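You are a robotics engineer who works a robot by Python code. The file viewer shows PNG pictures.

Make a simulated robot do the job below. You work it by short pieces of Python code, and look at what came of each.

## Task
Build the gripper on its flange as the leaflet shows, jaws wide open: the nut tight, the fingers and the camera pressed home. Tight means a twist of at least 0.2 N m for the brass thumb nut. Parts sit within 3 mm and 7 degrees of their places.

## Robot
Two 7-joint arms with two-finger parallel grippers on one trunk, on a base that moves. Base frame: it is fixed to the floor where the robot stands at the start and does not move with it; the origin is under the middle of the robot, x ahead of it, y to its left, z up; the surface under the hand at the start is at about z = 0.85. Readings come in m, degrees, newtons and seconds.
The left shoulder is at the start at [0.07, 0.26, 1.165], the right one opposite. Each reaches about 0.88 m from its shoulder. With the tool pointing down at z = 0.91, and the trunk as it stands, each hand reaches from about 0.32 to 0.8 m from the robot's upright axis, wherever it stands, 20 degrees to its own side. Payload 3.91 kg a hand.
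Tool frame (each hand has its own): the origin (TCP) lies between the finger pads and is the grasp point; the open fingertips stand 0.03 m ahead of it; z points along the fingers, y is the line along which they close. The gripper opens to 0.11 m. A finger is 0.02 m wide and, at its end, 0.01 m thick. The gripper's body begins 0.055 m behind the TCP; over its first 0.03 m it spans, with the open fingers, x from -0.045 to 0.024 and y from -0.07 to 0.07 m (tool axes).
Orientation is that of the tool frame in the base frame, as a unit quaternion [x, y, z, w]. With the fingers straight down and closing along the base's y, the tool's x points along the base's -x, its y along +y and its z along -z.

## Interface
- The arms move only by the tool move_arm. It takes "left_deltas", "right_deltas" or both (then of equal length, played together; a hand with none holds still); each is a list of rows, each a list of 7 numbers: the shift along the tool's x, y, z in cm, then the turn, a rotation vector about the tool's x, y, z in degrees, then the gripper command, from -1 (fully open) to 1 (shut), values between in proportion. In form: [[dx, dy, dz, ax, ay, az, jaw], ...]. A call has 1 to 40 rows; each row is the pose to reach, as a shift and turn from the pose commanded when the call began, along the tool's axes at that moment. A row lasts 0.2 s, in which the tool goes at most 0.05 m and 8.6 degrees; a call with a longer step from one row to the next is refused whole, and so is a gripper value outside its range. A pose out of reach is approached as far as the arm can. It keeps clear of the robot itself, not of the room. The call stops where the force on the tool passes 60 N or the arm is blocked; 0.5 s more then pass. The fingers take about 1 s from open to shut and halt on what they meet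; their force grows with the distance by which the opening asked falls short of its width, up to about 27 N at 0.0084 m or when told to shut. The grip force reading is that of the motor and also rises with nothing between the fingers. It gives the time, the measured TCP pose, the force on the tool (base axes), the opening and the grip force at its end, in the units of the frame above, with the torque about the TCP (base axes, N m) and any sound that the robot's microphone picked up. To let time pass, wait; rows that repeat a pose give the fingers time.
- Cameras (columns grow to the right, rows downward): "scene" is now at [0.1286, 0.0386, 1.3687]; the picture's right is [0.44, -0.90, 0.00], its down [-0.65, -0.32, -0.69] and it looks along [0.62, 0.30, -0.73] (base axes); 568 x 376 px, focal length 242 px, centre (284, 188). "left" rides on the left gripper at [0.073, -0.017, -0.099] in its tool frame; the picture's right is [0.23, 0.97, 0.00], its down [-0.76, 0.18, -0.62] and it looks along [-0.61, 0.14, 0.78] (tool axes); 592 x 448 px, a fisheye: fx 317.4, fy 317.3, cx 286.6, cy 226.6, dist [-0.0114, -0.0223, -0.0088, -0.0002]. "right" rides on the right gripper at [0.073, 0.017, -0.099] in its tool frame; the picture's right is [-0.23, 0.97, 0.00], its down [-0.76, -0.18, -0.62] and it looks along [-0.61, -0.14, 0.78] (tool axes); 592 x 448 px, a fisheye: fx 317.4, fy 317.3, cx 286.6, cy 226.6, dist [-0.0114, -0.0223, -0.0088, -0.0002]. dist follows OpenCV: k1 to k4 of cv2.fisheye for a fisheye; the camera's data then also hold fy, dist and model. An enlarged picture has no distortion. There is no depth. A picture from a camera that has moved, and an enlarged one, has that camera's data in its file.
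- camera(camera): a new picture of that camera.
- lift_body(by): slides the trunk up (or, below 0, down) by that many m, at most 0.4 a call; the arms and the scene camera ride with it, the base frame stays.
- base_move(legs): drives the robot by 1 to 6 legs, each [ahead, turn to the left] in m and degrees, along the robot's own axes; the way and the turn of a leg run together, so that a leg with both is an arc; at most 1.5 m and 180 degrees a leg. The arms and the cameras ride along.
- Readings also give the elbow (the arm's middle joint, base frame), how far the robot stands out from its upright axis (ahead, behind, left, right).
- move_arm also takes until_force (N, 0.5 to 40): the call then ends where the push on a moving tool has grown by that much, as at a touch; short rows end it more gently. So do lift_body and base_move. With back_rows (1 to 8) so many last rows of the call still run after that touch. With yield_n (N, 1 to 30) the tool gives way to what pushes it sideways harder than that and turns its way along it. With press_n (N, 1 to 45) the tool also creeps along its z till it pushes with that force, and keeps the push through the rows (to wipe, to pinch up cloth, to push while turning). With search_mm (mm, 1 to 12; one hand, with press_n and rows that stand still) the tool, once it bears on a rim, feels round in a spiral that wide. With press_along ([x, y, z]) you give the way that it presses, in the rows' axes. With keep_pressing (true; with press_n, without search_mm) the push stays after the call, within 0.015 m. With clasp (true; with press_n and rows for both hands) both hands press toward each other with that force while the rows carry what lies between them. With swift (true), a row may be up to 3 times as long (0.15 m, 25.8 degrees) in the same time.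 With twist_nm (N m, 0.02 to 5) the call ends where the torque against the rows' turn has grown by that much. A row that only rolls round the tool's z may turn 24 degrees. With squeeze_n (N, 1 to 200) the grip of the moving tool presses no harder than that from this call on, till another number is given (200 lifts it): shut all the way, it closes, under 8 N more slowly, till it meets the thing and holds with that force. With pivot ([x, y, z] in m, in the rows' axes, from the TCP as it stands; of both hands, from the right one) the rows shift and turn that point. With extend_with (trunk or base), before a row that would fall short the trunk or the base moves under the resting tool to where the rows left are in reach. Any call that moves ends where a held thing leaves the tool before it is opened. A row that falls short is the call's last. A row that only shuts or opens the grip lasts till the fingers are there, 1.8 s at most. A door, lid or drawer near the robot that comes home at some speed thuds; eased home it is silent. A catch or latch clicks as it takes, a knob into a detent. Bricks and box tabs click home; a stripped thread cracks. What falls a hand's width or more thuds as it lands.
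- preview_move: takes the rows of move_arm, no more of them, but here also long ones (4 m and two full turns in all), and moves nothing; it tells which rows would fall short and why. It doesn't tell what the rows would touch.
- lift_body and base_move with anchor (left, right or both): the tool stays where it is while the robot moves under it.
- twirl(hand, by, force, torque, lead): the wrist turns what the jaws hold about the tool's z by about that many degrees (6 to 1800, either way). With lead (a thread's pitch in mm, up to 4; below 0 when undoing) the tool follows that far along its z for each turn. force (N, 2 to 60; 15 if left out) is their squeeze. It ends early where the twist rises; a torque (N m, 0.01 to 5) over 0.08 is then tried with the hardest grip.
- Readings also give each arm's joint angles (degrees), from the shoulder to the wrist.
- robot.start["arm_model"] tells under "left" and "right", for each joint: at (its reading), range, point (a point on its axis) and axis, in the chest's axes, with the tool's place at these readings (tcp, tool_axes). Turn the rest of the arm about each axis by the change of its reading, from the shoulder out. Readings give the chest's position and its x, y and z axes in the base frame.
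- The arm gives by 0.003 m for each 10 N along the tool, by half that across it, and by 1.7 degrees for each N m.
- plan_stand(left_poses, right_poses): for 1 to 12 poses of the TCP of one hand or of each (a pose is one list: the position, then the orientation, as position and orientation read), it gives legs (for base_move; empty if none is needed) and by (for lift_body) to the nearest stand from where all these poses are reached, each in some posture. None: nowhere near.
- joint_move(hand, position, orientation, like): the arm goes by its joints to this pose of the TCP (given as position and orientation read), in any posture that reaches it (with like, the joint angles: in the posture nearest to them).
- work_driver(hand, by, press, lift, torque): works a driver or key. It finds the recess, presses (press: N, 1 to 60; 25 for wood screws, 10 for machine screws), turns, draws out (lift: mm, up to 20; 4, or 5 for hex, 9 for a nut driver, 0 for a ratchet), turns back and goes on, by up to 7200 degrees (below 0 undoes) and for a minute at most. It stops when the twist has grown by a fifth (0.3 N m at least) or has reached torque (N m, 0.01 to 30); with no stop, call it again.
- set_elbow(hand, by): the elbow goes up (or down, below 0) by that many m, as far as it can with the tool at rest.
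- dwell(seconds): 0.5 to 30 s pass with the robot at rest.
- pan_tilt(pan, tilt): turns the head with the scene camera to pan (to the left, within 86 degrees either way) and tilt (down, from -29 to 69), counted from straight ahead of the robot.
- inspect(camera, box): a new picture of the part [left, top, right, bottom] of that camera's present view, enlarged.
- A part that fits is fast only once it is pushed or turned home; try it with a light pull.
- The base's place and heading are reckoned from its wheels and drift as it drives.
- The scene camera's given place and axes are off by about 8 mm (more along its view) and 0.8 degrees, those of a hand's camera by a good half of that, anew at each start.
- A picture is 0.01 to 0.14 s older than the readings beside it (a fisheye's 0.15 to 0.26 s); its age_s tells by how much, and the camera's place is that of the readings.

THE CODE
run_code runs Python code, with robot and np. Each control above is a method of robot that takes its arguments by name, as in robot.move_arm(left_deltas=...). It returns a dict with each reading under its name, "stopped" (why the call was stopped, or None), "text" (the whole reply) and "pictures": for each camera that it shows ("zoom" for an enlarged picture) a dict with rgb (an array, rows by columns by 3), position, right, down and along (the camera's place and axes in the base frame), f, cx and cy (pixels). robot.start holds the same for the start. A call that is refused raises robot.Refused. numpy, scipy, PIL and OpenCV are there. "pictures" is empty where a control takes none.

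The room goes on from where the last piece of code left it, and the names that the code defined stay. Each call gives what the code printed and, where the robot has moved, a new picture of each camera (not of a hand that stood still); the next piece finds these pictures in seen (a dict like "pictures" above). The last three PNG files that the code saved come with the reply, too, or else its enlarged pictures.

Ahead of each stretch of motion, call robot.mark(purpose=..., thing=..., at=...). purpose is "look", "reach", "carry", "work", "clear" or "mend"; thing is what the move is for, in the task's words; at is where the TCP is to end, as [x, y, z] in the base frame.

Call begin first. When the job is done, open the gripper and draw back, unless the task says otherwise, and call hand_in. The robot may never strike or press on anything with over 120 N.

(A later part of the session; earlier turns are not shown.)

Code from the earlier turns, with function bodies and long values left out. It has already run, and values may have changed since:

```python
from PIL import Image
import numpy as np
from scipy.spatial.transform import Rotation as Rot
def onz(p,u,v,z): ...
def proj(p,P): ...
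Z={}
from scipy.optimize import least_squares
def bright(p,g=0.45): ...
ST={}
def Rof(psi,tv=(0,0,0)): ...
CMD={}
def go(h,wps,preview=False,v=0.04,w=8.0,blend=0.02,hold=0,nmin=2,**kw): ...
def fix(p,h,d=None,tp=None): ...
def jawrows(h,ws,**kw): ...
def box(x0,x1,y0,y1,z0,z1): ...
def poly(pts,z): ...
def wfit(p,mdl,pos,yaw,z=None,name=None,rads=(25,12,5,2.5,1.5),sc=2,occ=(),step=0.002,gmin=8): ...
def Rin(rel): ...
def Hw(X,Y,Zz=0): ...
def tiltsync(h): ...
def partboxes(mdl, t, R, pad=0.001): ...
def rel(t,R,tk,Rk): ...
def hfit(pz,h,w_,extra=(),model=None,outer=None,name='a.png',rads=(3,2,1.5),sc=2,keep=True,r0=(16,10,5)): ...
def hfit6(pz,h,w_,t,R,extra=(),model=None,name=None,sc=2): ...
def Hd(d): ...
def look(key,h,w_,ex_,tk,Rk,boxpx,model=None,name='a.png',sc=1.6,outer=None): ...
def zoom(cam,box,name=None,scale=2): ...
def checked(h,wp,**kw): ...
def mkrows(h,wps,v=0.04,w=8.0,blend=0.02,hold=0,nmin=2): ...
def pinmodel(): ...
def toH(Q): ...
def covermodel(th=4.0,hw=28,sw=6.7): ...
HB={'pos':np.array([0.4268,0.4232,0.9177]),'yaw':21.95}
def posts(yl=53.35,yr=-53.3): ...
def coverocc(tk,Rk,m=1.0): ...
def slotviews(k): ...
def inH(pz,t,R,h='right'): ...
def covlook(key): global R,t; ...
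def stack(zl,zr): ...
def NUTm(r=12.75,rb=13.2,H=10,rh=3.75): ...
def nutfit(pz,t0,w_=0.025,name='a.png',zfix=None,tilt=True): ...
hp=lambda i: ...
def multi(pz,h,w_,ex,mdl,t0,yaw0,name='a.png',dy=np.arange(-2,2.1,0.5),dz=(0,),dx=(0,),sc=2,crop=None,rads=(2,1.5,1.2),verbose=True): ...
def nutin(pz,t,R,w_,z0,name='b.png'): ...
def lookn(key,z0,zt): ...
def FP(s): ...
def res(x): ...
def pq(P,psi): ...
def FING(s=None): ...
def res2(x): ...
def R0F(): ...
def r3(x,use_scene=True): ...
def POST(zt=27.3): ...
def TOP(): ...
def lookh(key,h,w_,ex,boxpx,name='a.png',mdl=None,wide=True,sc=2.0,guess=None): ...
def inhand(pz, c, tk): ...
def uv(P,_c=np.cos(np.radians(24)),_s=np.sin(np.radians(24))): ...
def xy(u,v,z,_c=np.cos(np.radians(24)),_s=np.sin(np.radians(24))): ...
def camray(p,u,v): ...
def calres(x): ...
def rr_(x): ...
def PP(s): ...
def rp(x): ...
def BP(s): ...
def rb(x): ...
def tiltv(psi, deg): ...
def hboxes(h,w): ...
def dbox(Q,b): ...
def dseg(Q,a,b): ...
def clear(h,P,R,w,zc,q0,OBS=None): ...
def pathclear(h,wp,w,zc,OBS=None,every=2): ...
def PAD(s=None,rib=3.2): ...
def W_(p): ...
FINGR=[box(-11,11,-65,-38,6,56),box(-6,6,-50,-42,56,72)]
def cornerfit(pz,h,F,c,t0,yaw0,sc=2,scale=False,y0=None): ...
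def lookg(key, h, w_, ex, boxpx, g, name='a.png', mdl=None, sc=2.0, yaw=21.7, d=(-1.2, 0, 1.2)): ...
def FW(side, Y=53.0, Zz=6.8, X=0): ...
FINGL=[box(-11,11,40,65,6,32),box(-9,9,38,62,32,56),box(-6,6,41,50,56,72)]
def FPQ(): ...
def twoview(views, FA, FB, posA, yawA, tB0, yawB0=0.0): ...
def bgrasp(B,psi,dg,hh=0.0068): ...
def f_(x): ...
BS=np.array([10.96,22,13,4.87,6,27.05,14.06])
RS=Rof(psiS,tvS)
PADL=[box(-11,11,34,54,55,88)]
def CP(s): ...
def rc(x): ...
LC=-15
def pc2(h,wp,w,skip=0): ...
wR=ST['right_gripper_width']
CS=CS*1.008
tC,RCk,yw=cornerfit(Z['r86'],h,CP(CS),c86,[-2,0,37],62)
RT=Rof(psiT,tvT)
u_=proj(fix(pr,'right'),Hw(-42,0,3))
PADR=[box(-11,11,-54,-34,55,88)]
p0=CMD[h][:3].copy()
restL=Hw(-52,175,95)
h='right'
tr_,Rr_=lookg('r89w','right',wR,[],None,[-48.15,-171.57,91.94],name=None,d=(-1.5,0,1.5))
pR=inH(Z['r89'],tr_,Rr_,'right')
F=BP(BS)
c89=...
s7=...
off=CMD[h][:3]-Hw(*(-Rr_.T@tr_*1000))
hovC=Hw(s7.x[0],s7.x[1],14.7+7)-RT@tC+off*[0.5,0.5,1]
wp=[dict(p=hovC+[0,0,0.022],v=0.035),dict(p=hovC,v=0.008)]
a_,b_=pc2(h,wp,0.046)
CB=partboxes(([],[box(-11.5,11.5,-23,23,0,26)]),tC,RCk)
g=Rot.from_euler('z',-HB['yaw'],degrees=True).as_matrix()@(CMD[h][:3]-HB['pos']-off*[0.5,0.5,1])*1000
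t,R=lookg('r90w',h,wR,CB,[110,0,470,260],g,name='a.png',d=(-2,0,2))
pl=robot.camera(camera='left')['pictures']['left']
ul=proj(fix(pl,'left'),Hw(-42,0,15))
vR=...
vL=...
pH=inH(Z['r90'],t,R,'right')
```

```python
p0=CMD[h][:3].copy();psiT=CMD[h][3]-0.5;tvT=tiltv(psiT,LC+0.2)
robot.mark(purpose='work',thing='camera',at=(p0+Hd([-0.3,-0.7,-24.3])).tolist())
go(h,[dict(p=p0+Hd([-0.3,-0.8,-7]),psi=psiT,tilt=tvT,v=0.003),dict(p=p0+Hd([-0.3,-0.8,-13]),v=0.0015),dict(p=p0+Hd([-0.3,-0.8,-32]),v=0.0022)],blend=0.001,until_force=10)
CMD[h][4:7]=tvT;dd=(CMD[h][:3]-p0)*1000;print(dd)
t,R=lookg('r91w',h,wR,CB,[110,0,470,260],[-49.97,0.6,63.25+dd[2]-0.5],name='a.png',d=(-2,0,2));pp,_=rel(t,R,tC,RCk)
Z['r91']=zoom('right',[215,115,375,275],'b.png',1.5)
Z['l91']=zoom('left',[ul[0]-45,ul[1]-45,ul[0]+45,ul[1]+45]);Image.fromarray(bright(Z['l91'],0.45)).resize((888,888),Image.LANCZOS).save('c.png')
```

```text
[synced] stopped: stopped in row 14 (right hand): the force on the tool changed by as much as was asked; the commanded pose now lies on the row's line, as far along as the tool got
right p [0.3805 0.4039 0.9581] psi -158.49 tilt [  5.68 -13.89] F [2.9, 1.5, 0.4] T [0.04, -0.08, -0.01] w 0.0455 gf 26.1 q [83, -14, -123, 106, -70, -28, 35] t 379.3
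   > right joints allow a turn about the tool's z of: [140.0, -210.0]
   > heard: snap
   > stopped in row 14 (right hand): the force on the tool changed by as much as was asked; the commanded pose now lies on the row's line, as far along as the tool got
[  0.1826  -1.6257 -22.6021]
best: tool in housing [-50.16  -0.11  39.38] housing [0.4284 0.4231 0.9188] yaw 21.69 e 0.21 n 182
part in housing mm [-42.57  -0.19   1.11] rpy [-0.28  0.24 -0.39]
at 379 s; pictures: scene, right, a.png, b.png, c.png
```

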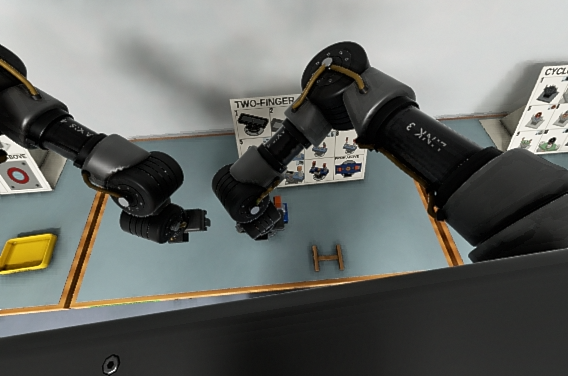

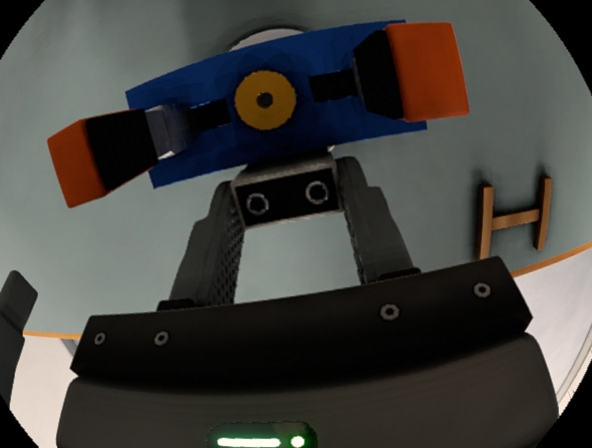

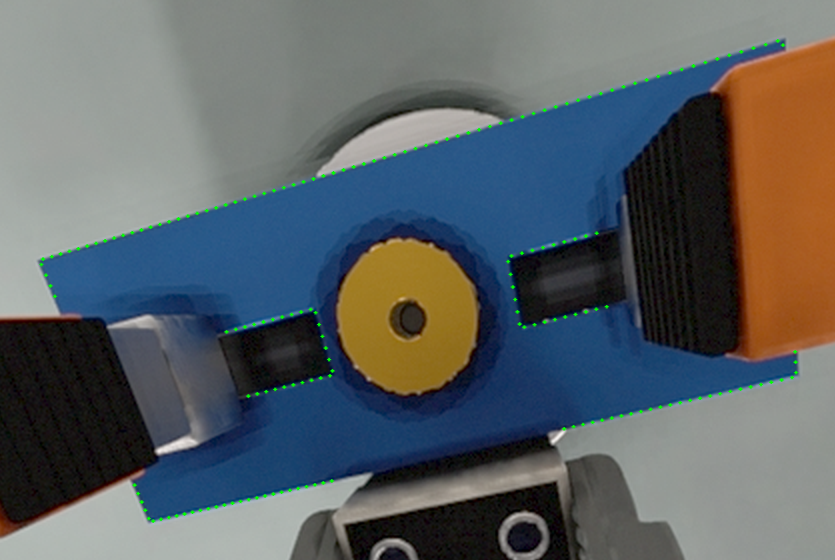

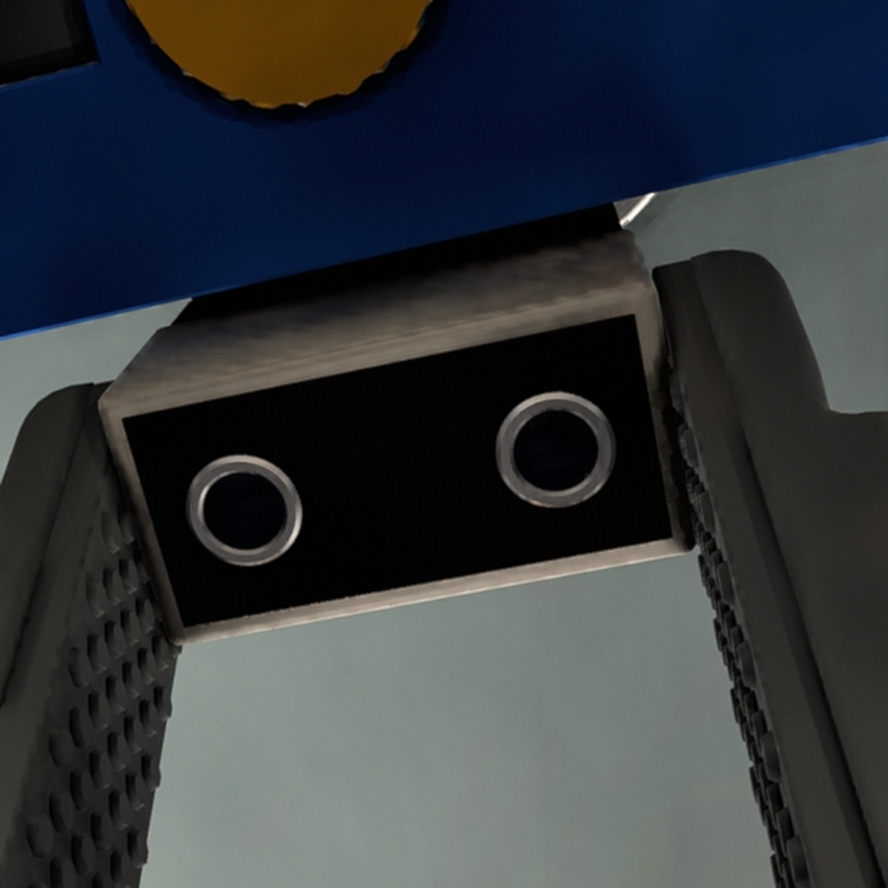

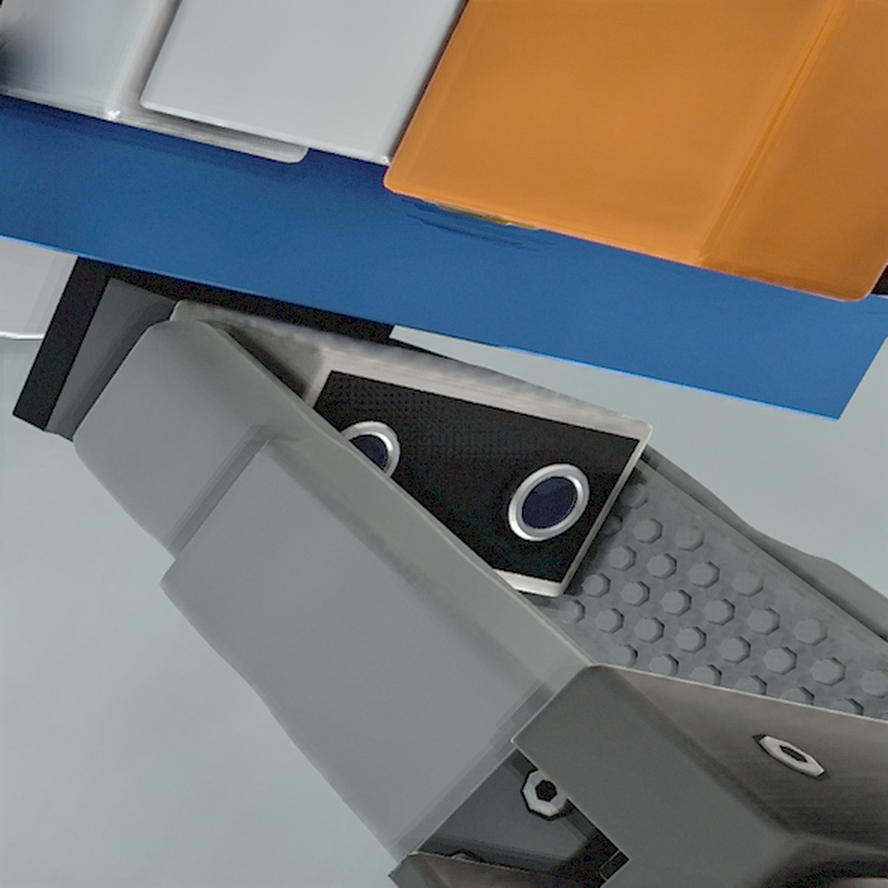

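```python
p0=CMD['right'][:3].copy();tz=Rof(CMD['right'][3],tvT)[:,2]
print(p0,tz,inH(p0) if 'inH' in globals() else '')
wp=[dict(p=p0-0.05*tz,v=0.018),dict(p=Hw(-62,-60,105),v=0.04),dict(p=Hw(-50,-175,100),v=0.04)]
print(pc2('right',wp,0.062,skip=2))
print(ST.keys())
```

```text
Traceback (most recent call last):
  File "code204", line 3, in <module>
    print(p0,tz,inH(p0) if 'inH' in globals() else '')
                ~~~^^^^
TypeError: inH() missing 2 required positional arguments: 't' and 'R'
at 379 s; pictures: none, as the robot has not moved
```

```python
p0=CMD['right'][:3].copy();tz=Rof(CMD['right'][3],tvT)[:,2]
print(p0,tz)
wp=[dict(p=p0-0.05*tz,v=0.018),dict(p=Hw(-62,-60,105),v=0.04),dict(p=Hw(-50,-175,100),v=0.04)]
print(pc2('right',wp,0.062,skip=2))
print(Hw(0,0,0),Hw(-50,-175,100))
```

```text
[0.3805 0.4039 0.9581] [ 0.238   0.0928 -0.9668]
9 rows; every row is in reach
leaflet [180, 191, 202, 211, 216, 216, 213, 210, 209] 
assembly [18, 29, 30, 32, 32, 30, 33, 59, 76]
(180, 30)
[0.4268 0.4232 0.9177] [0.4458 0.2422 1.0177]
at 379 s; pictures: scene
```

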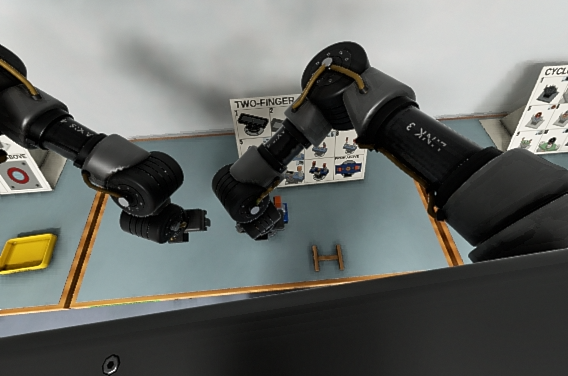

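```python
robot.mark(purpose='clear',thing='camera',at=[float(x) for x in Hw(-50,-175,100)])
r=jawrows('right',[0.062])
print(r['text'][:900])
if 'pop' in r['text'].lower(): raise SystemExit('pop heard')
r=checked('right',wp,hold=1)
print(r['text'][:900])
```

```text
right p [0.3785 0.4041 0.9577] psi -158.63 tilt [  5.58 -13.44] F [0.0, 0.1, 0.1] T [0.04, 0.04, 0.05] w 0.0621 gf 0.0 q [82, -14, -123, 106, -70, -28, 35] t 379.8
   > right joints allow a turn about the tool's z of: [140.0, -210.0]
clock: 379.8
left_position: [0.3115, 0.5658, 1.0137]
left_orientation: [0.969, 0.187, 0.161, -0.032]
left_contact_force: [-0.1, 0.1, -0.4]
left_mean force: [-0.02, 0.29, 0.26]
left_ft_torque: [0.01, 0.0, -0.01]
left_gripper_width: 0.0581
left_finger_force: 0.0
left_joint angles: [91.6, 16.4, -130.8, 135.8, -66.3, -44.2, 22.3]
left_elbow: [0.3011, 0.7339, 1.3846]
right_position: [0.3785, 0.4041, 0.9577]
right_orientation: [0.975, 0.184, 0.124, -0.026]
right_contact_force: [0.0, 0.1, 0.1]
right_mean force: [1.1, 0.48, 0.57]
right_ft_torque: [0.04, 0.04, 0.05]
right_gripper_width: 0.0621
right_finger_force: 0.0
right_joint angles: [82.5, -13.6, -123.0, 105.8, -69.8, -27.5, 34.8]
right_elbow: [0.5007, 0.2845, 1.3299]
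right joints allow a turn about the tool's z of: [140.0, -210.0]
trunk travel left (down, up): [-0.905, 0.035]
robot x, y, heading: [0.0535, 0.2363, 25.5]
stands out: [0.515, 0.
cmd [   0.4458    0.2422    1.0177 -158.4909    5.3761  -13.789    -0.    ] read-cmd mm [-1.7  1.  -0.1]
right p [0.4441 0.2432 1.0176] psi -158.49 tilt [  5.28 -13.62] F [0.6, -0.3, 0.2] T [0.01, 0.0, 0.02] w 0.0621 gf 0.1 q [92, 8, -130, 136, -69, -37, 39] t 382.2
   > right joints allow a turn about the tool's z of: [130.0, -210.0]
clock: 382.2
left_position: [0.3113, 0.5673, 1.0124]
left_orientation: [0.969, 0.187, 0.161, -0.032]
left_contact_force: [0.6, 0.2, -0.2]
left_ft_torque: [-0.01, -0.01, -0.01]
left_gripper_width: 0.0581
left_finger_force: 0.1
left_joint angles: [91.2, 16.5, -130.6, 135.6, -66.5, -44.4, 22.0]
left_elbow: [0.2982, 0.7336, 1.3832]
right_position: [0.4441, 0.2432, 1.0176]
right_orientation: [0.974, 0.185, 0.125, -0.023]
right_contact_force: [0.6, -0.3, 0.2]
right_ft_torque: [0.01, 0.0, 0.02]
right_gripper_width: 0.0621
right_finger_force: 0.1
right_joint angles: [92.5, 8.4, -129.5, 135.7, -68.8, -36.7, 38.7]
right_elbow: [0.5808, 0.1663, 1.3921]
right joints allow a turn about the tool's z of: [130.0, -210.0]
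trunk travel left (down, up): [-0.905, 0.035]
robot x, y, heading: [0.0535, 0.2363, 25.5]
stands out: [0.521, 0.284, 0.427, 0.373]
chest position: [0.0515, 0.2336, 1.3965]
chest axes: [
at 382 s; pictures: scene, right
```

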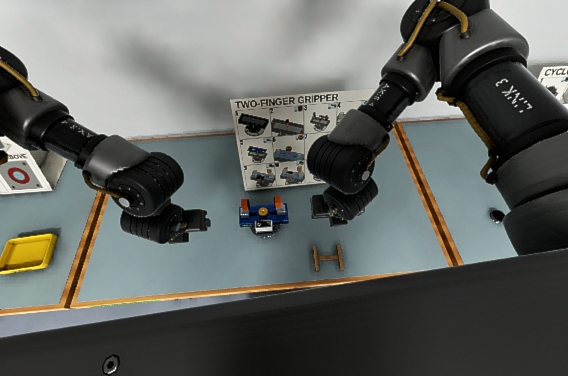

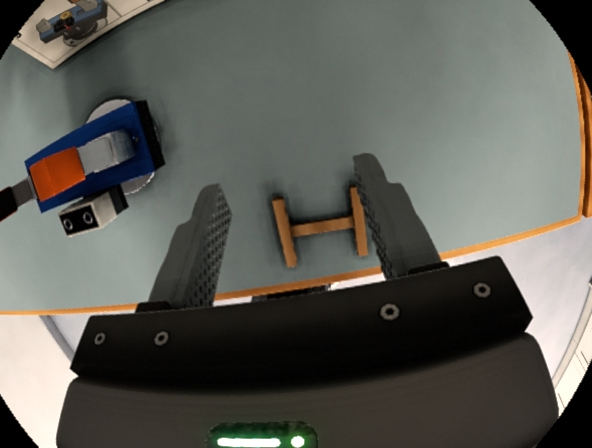

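```python
print([l for l in r['text'].split('\n') if 'sound' in l.lower() or 'heard' in l.lower()])
zoom('scene',[228,185,300,243],'a.png',2)
zoom('right',[10,80,190,250],'b.png',2)
pl=robot.camera(camera='left')
from PIL import Image
Image.fromarray(pl['pictures']['left']['rgb']).save('c.png')
```

```text
[]
at 382 s; pictures: a.png, b.png, c.png
```

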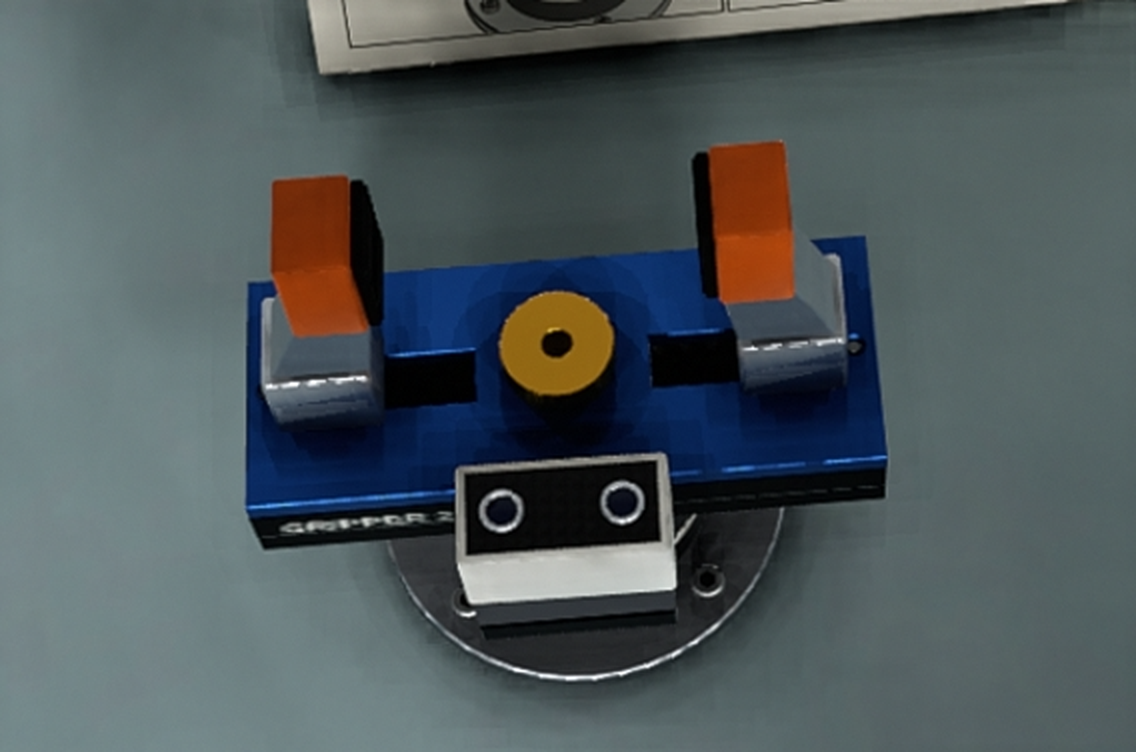

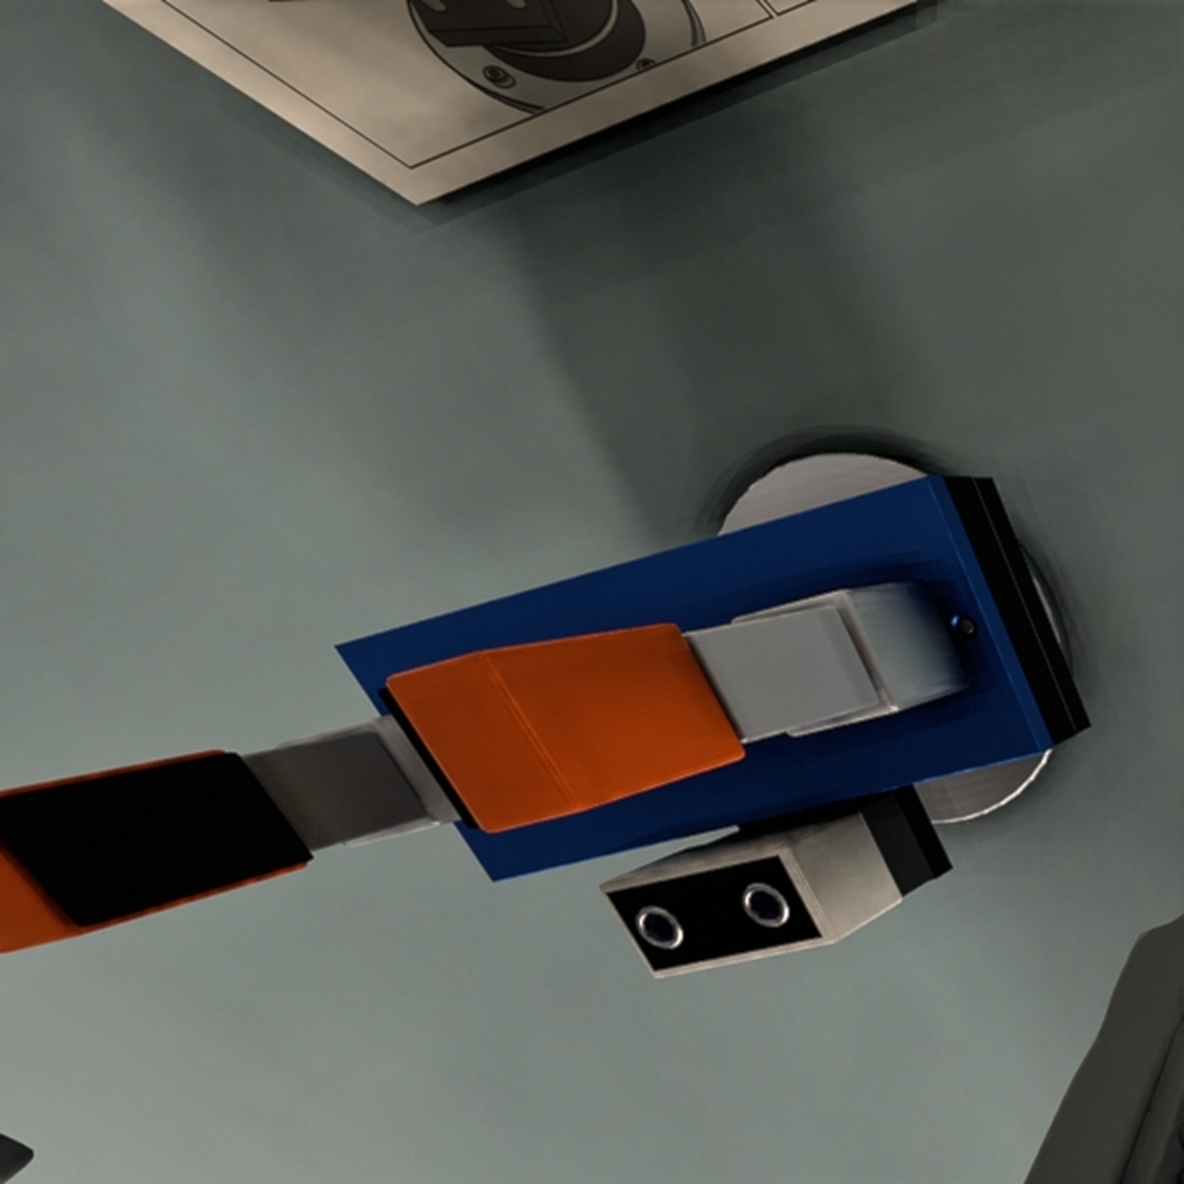

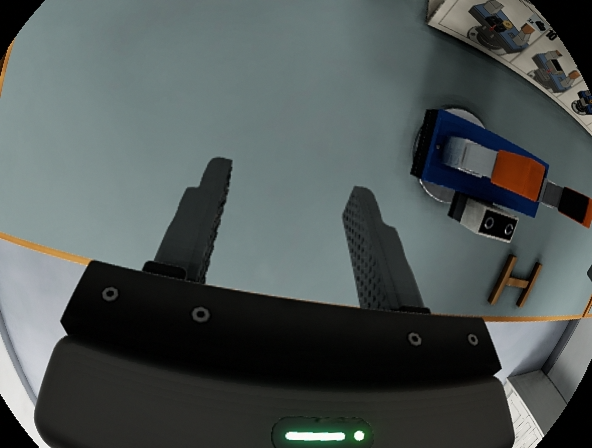

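```python
zoom('left',[400,90,590,260],'a.png',2)
zoom('scene',[228,85,370,195],'b.png',2)
zoom('left',[470,15,592,125],'c.png',2)
```

```text
at 382 s; pictures: a.png, b.png, c.png
```

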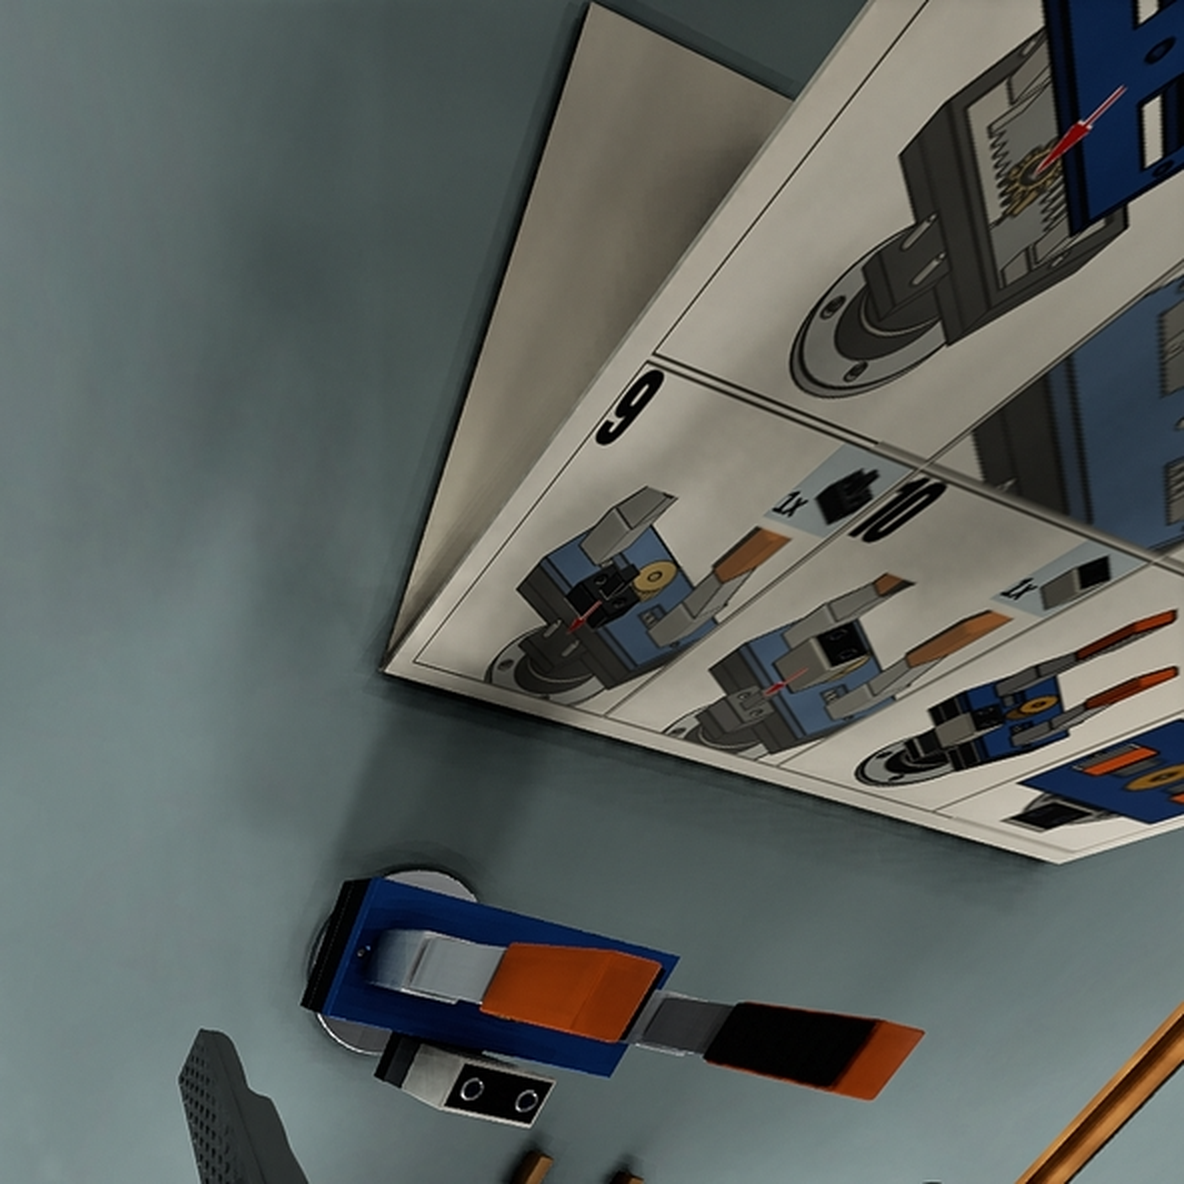

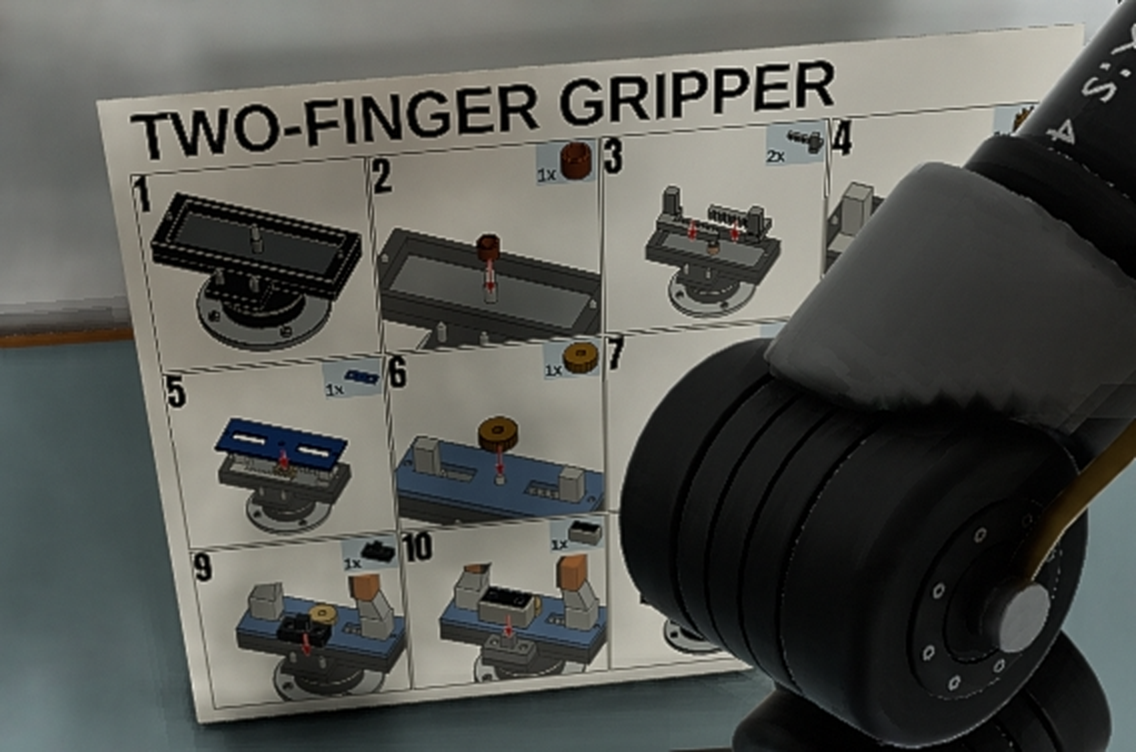

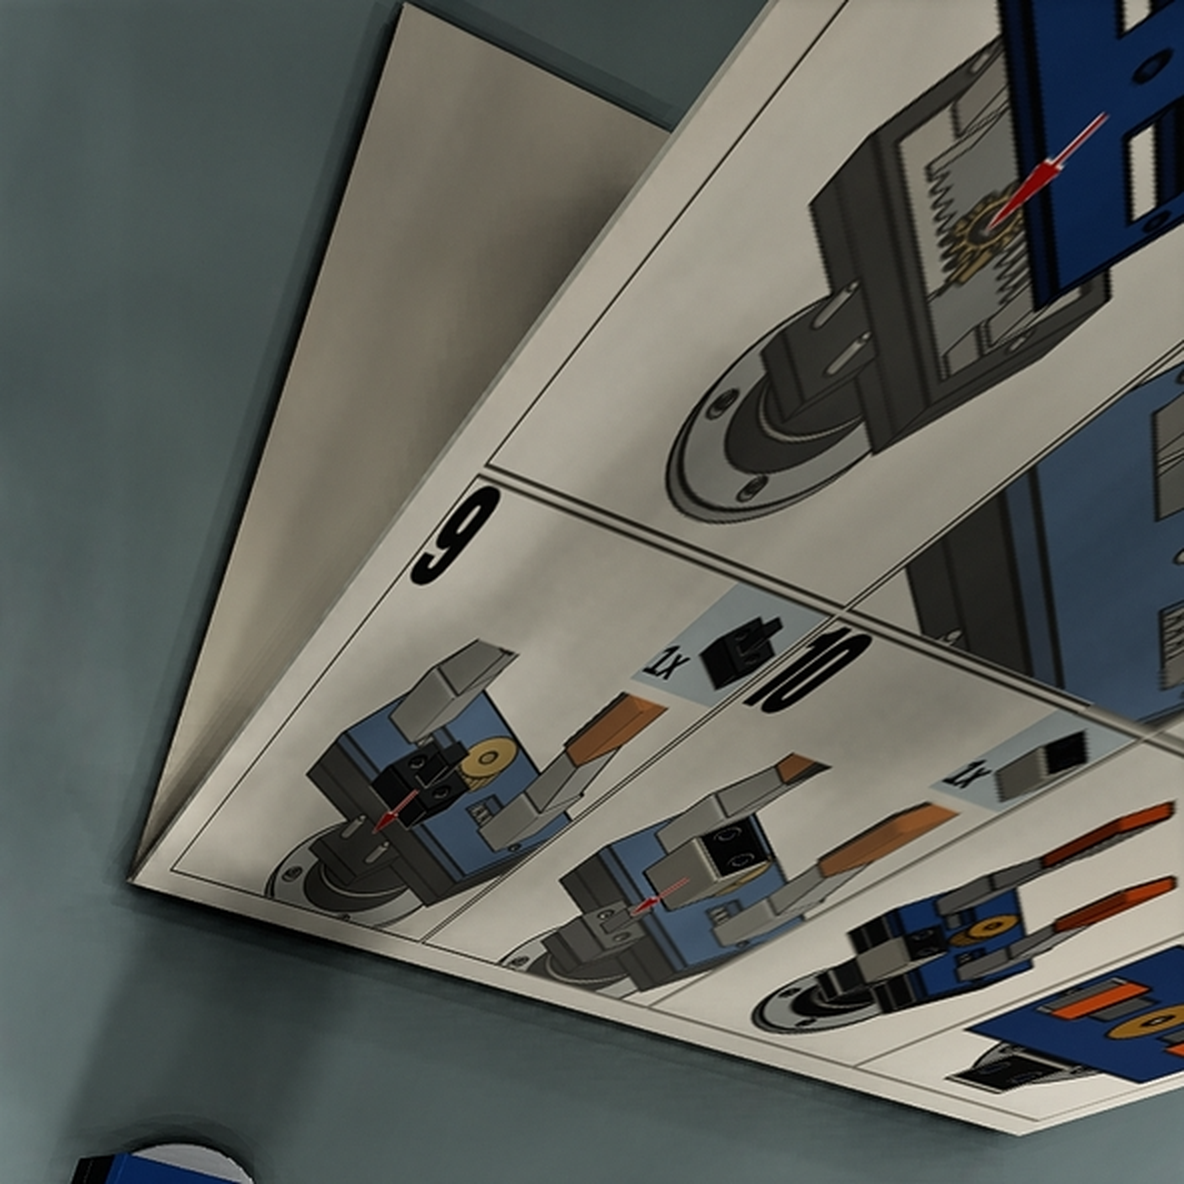

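Request:
hand_in()

```text
Handed in.
```

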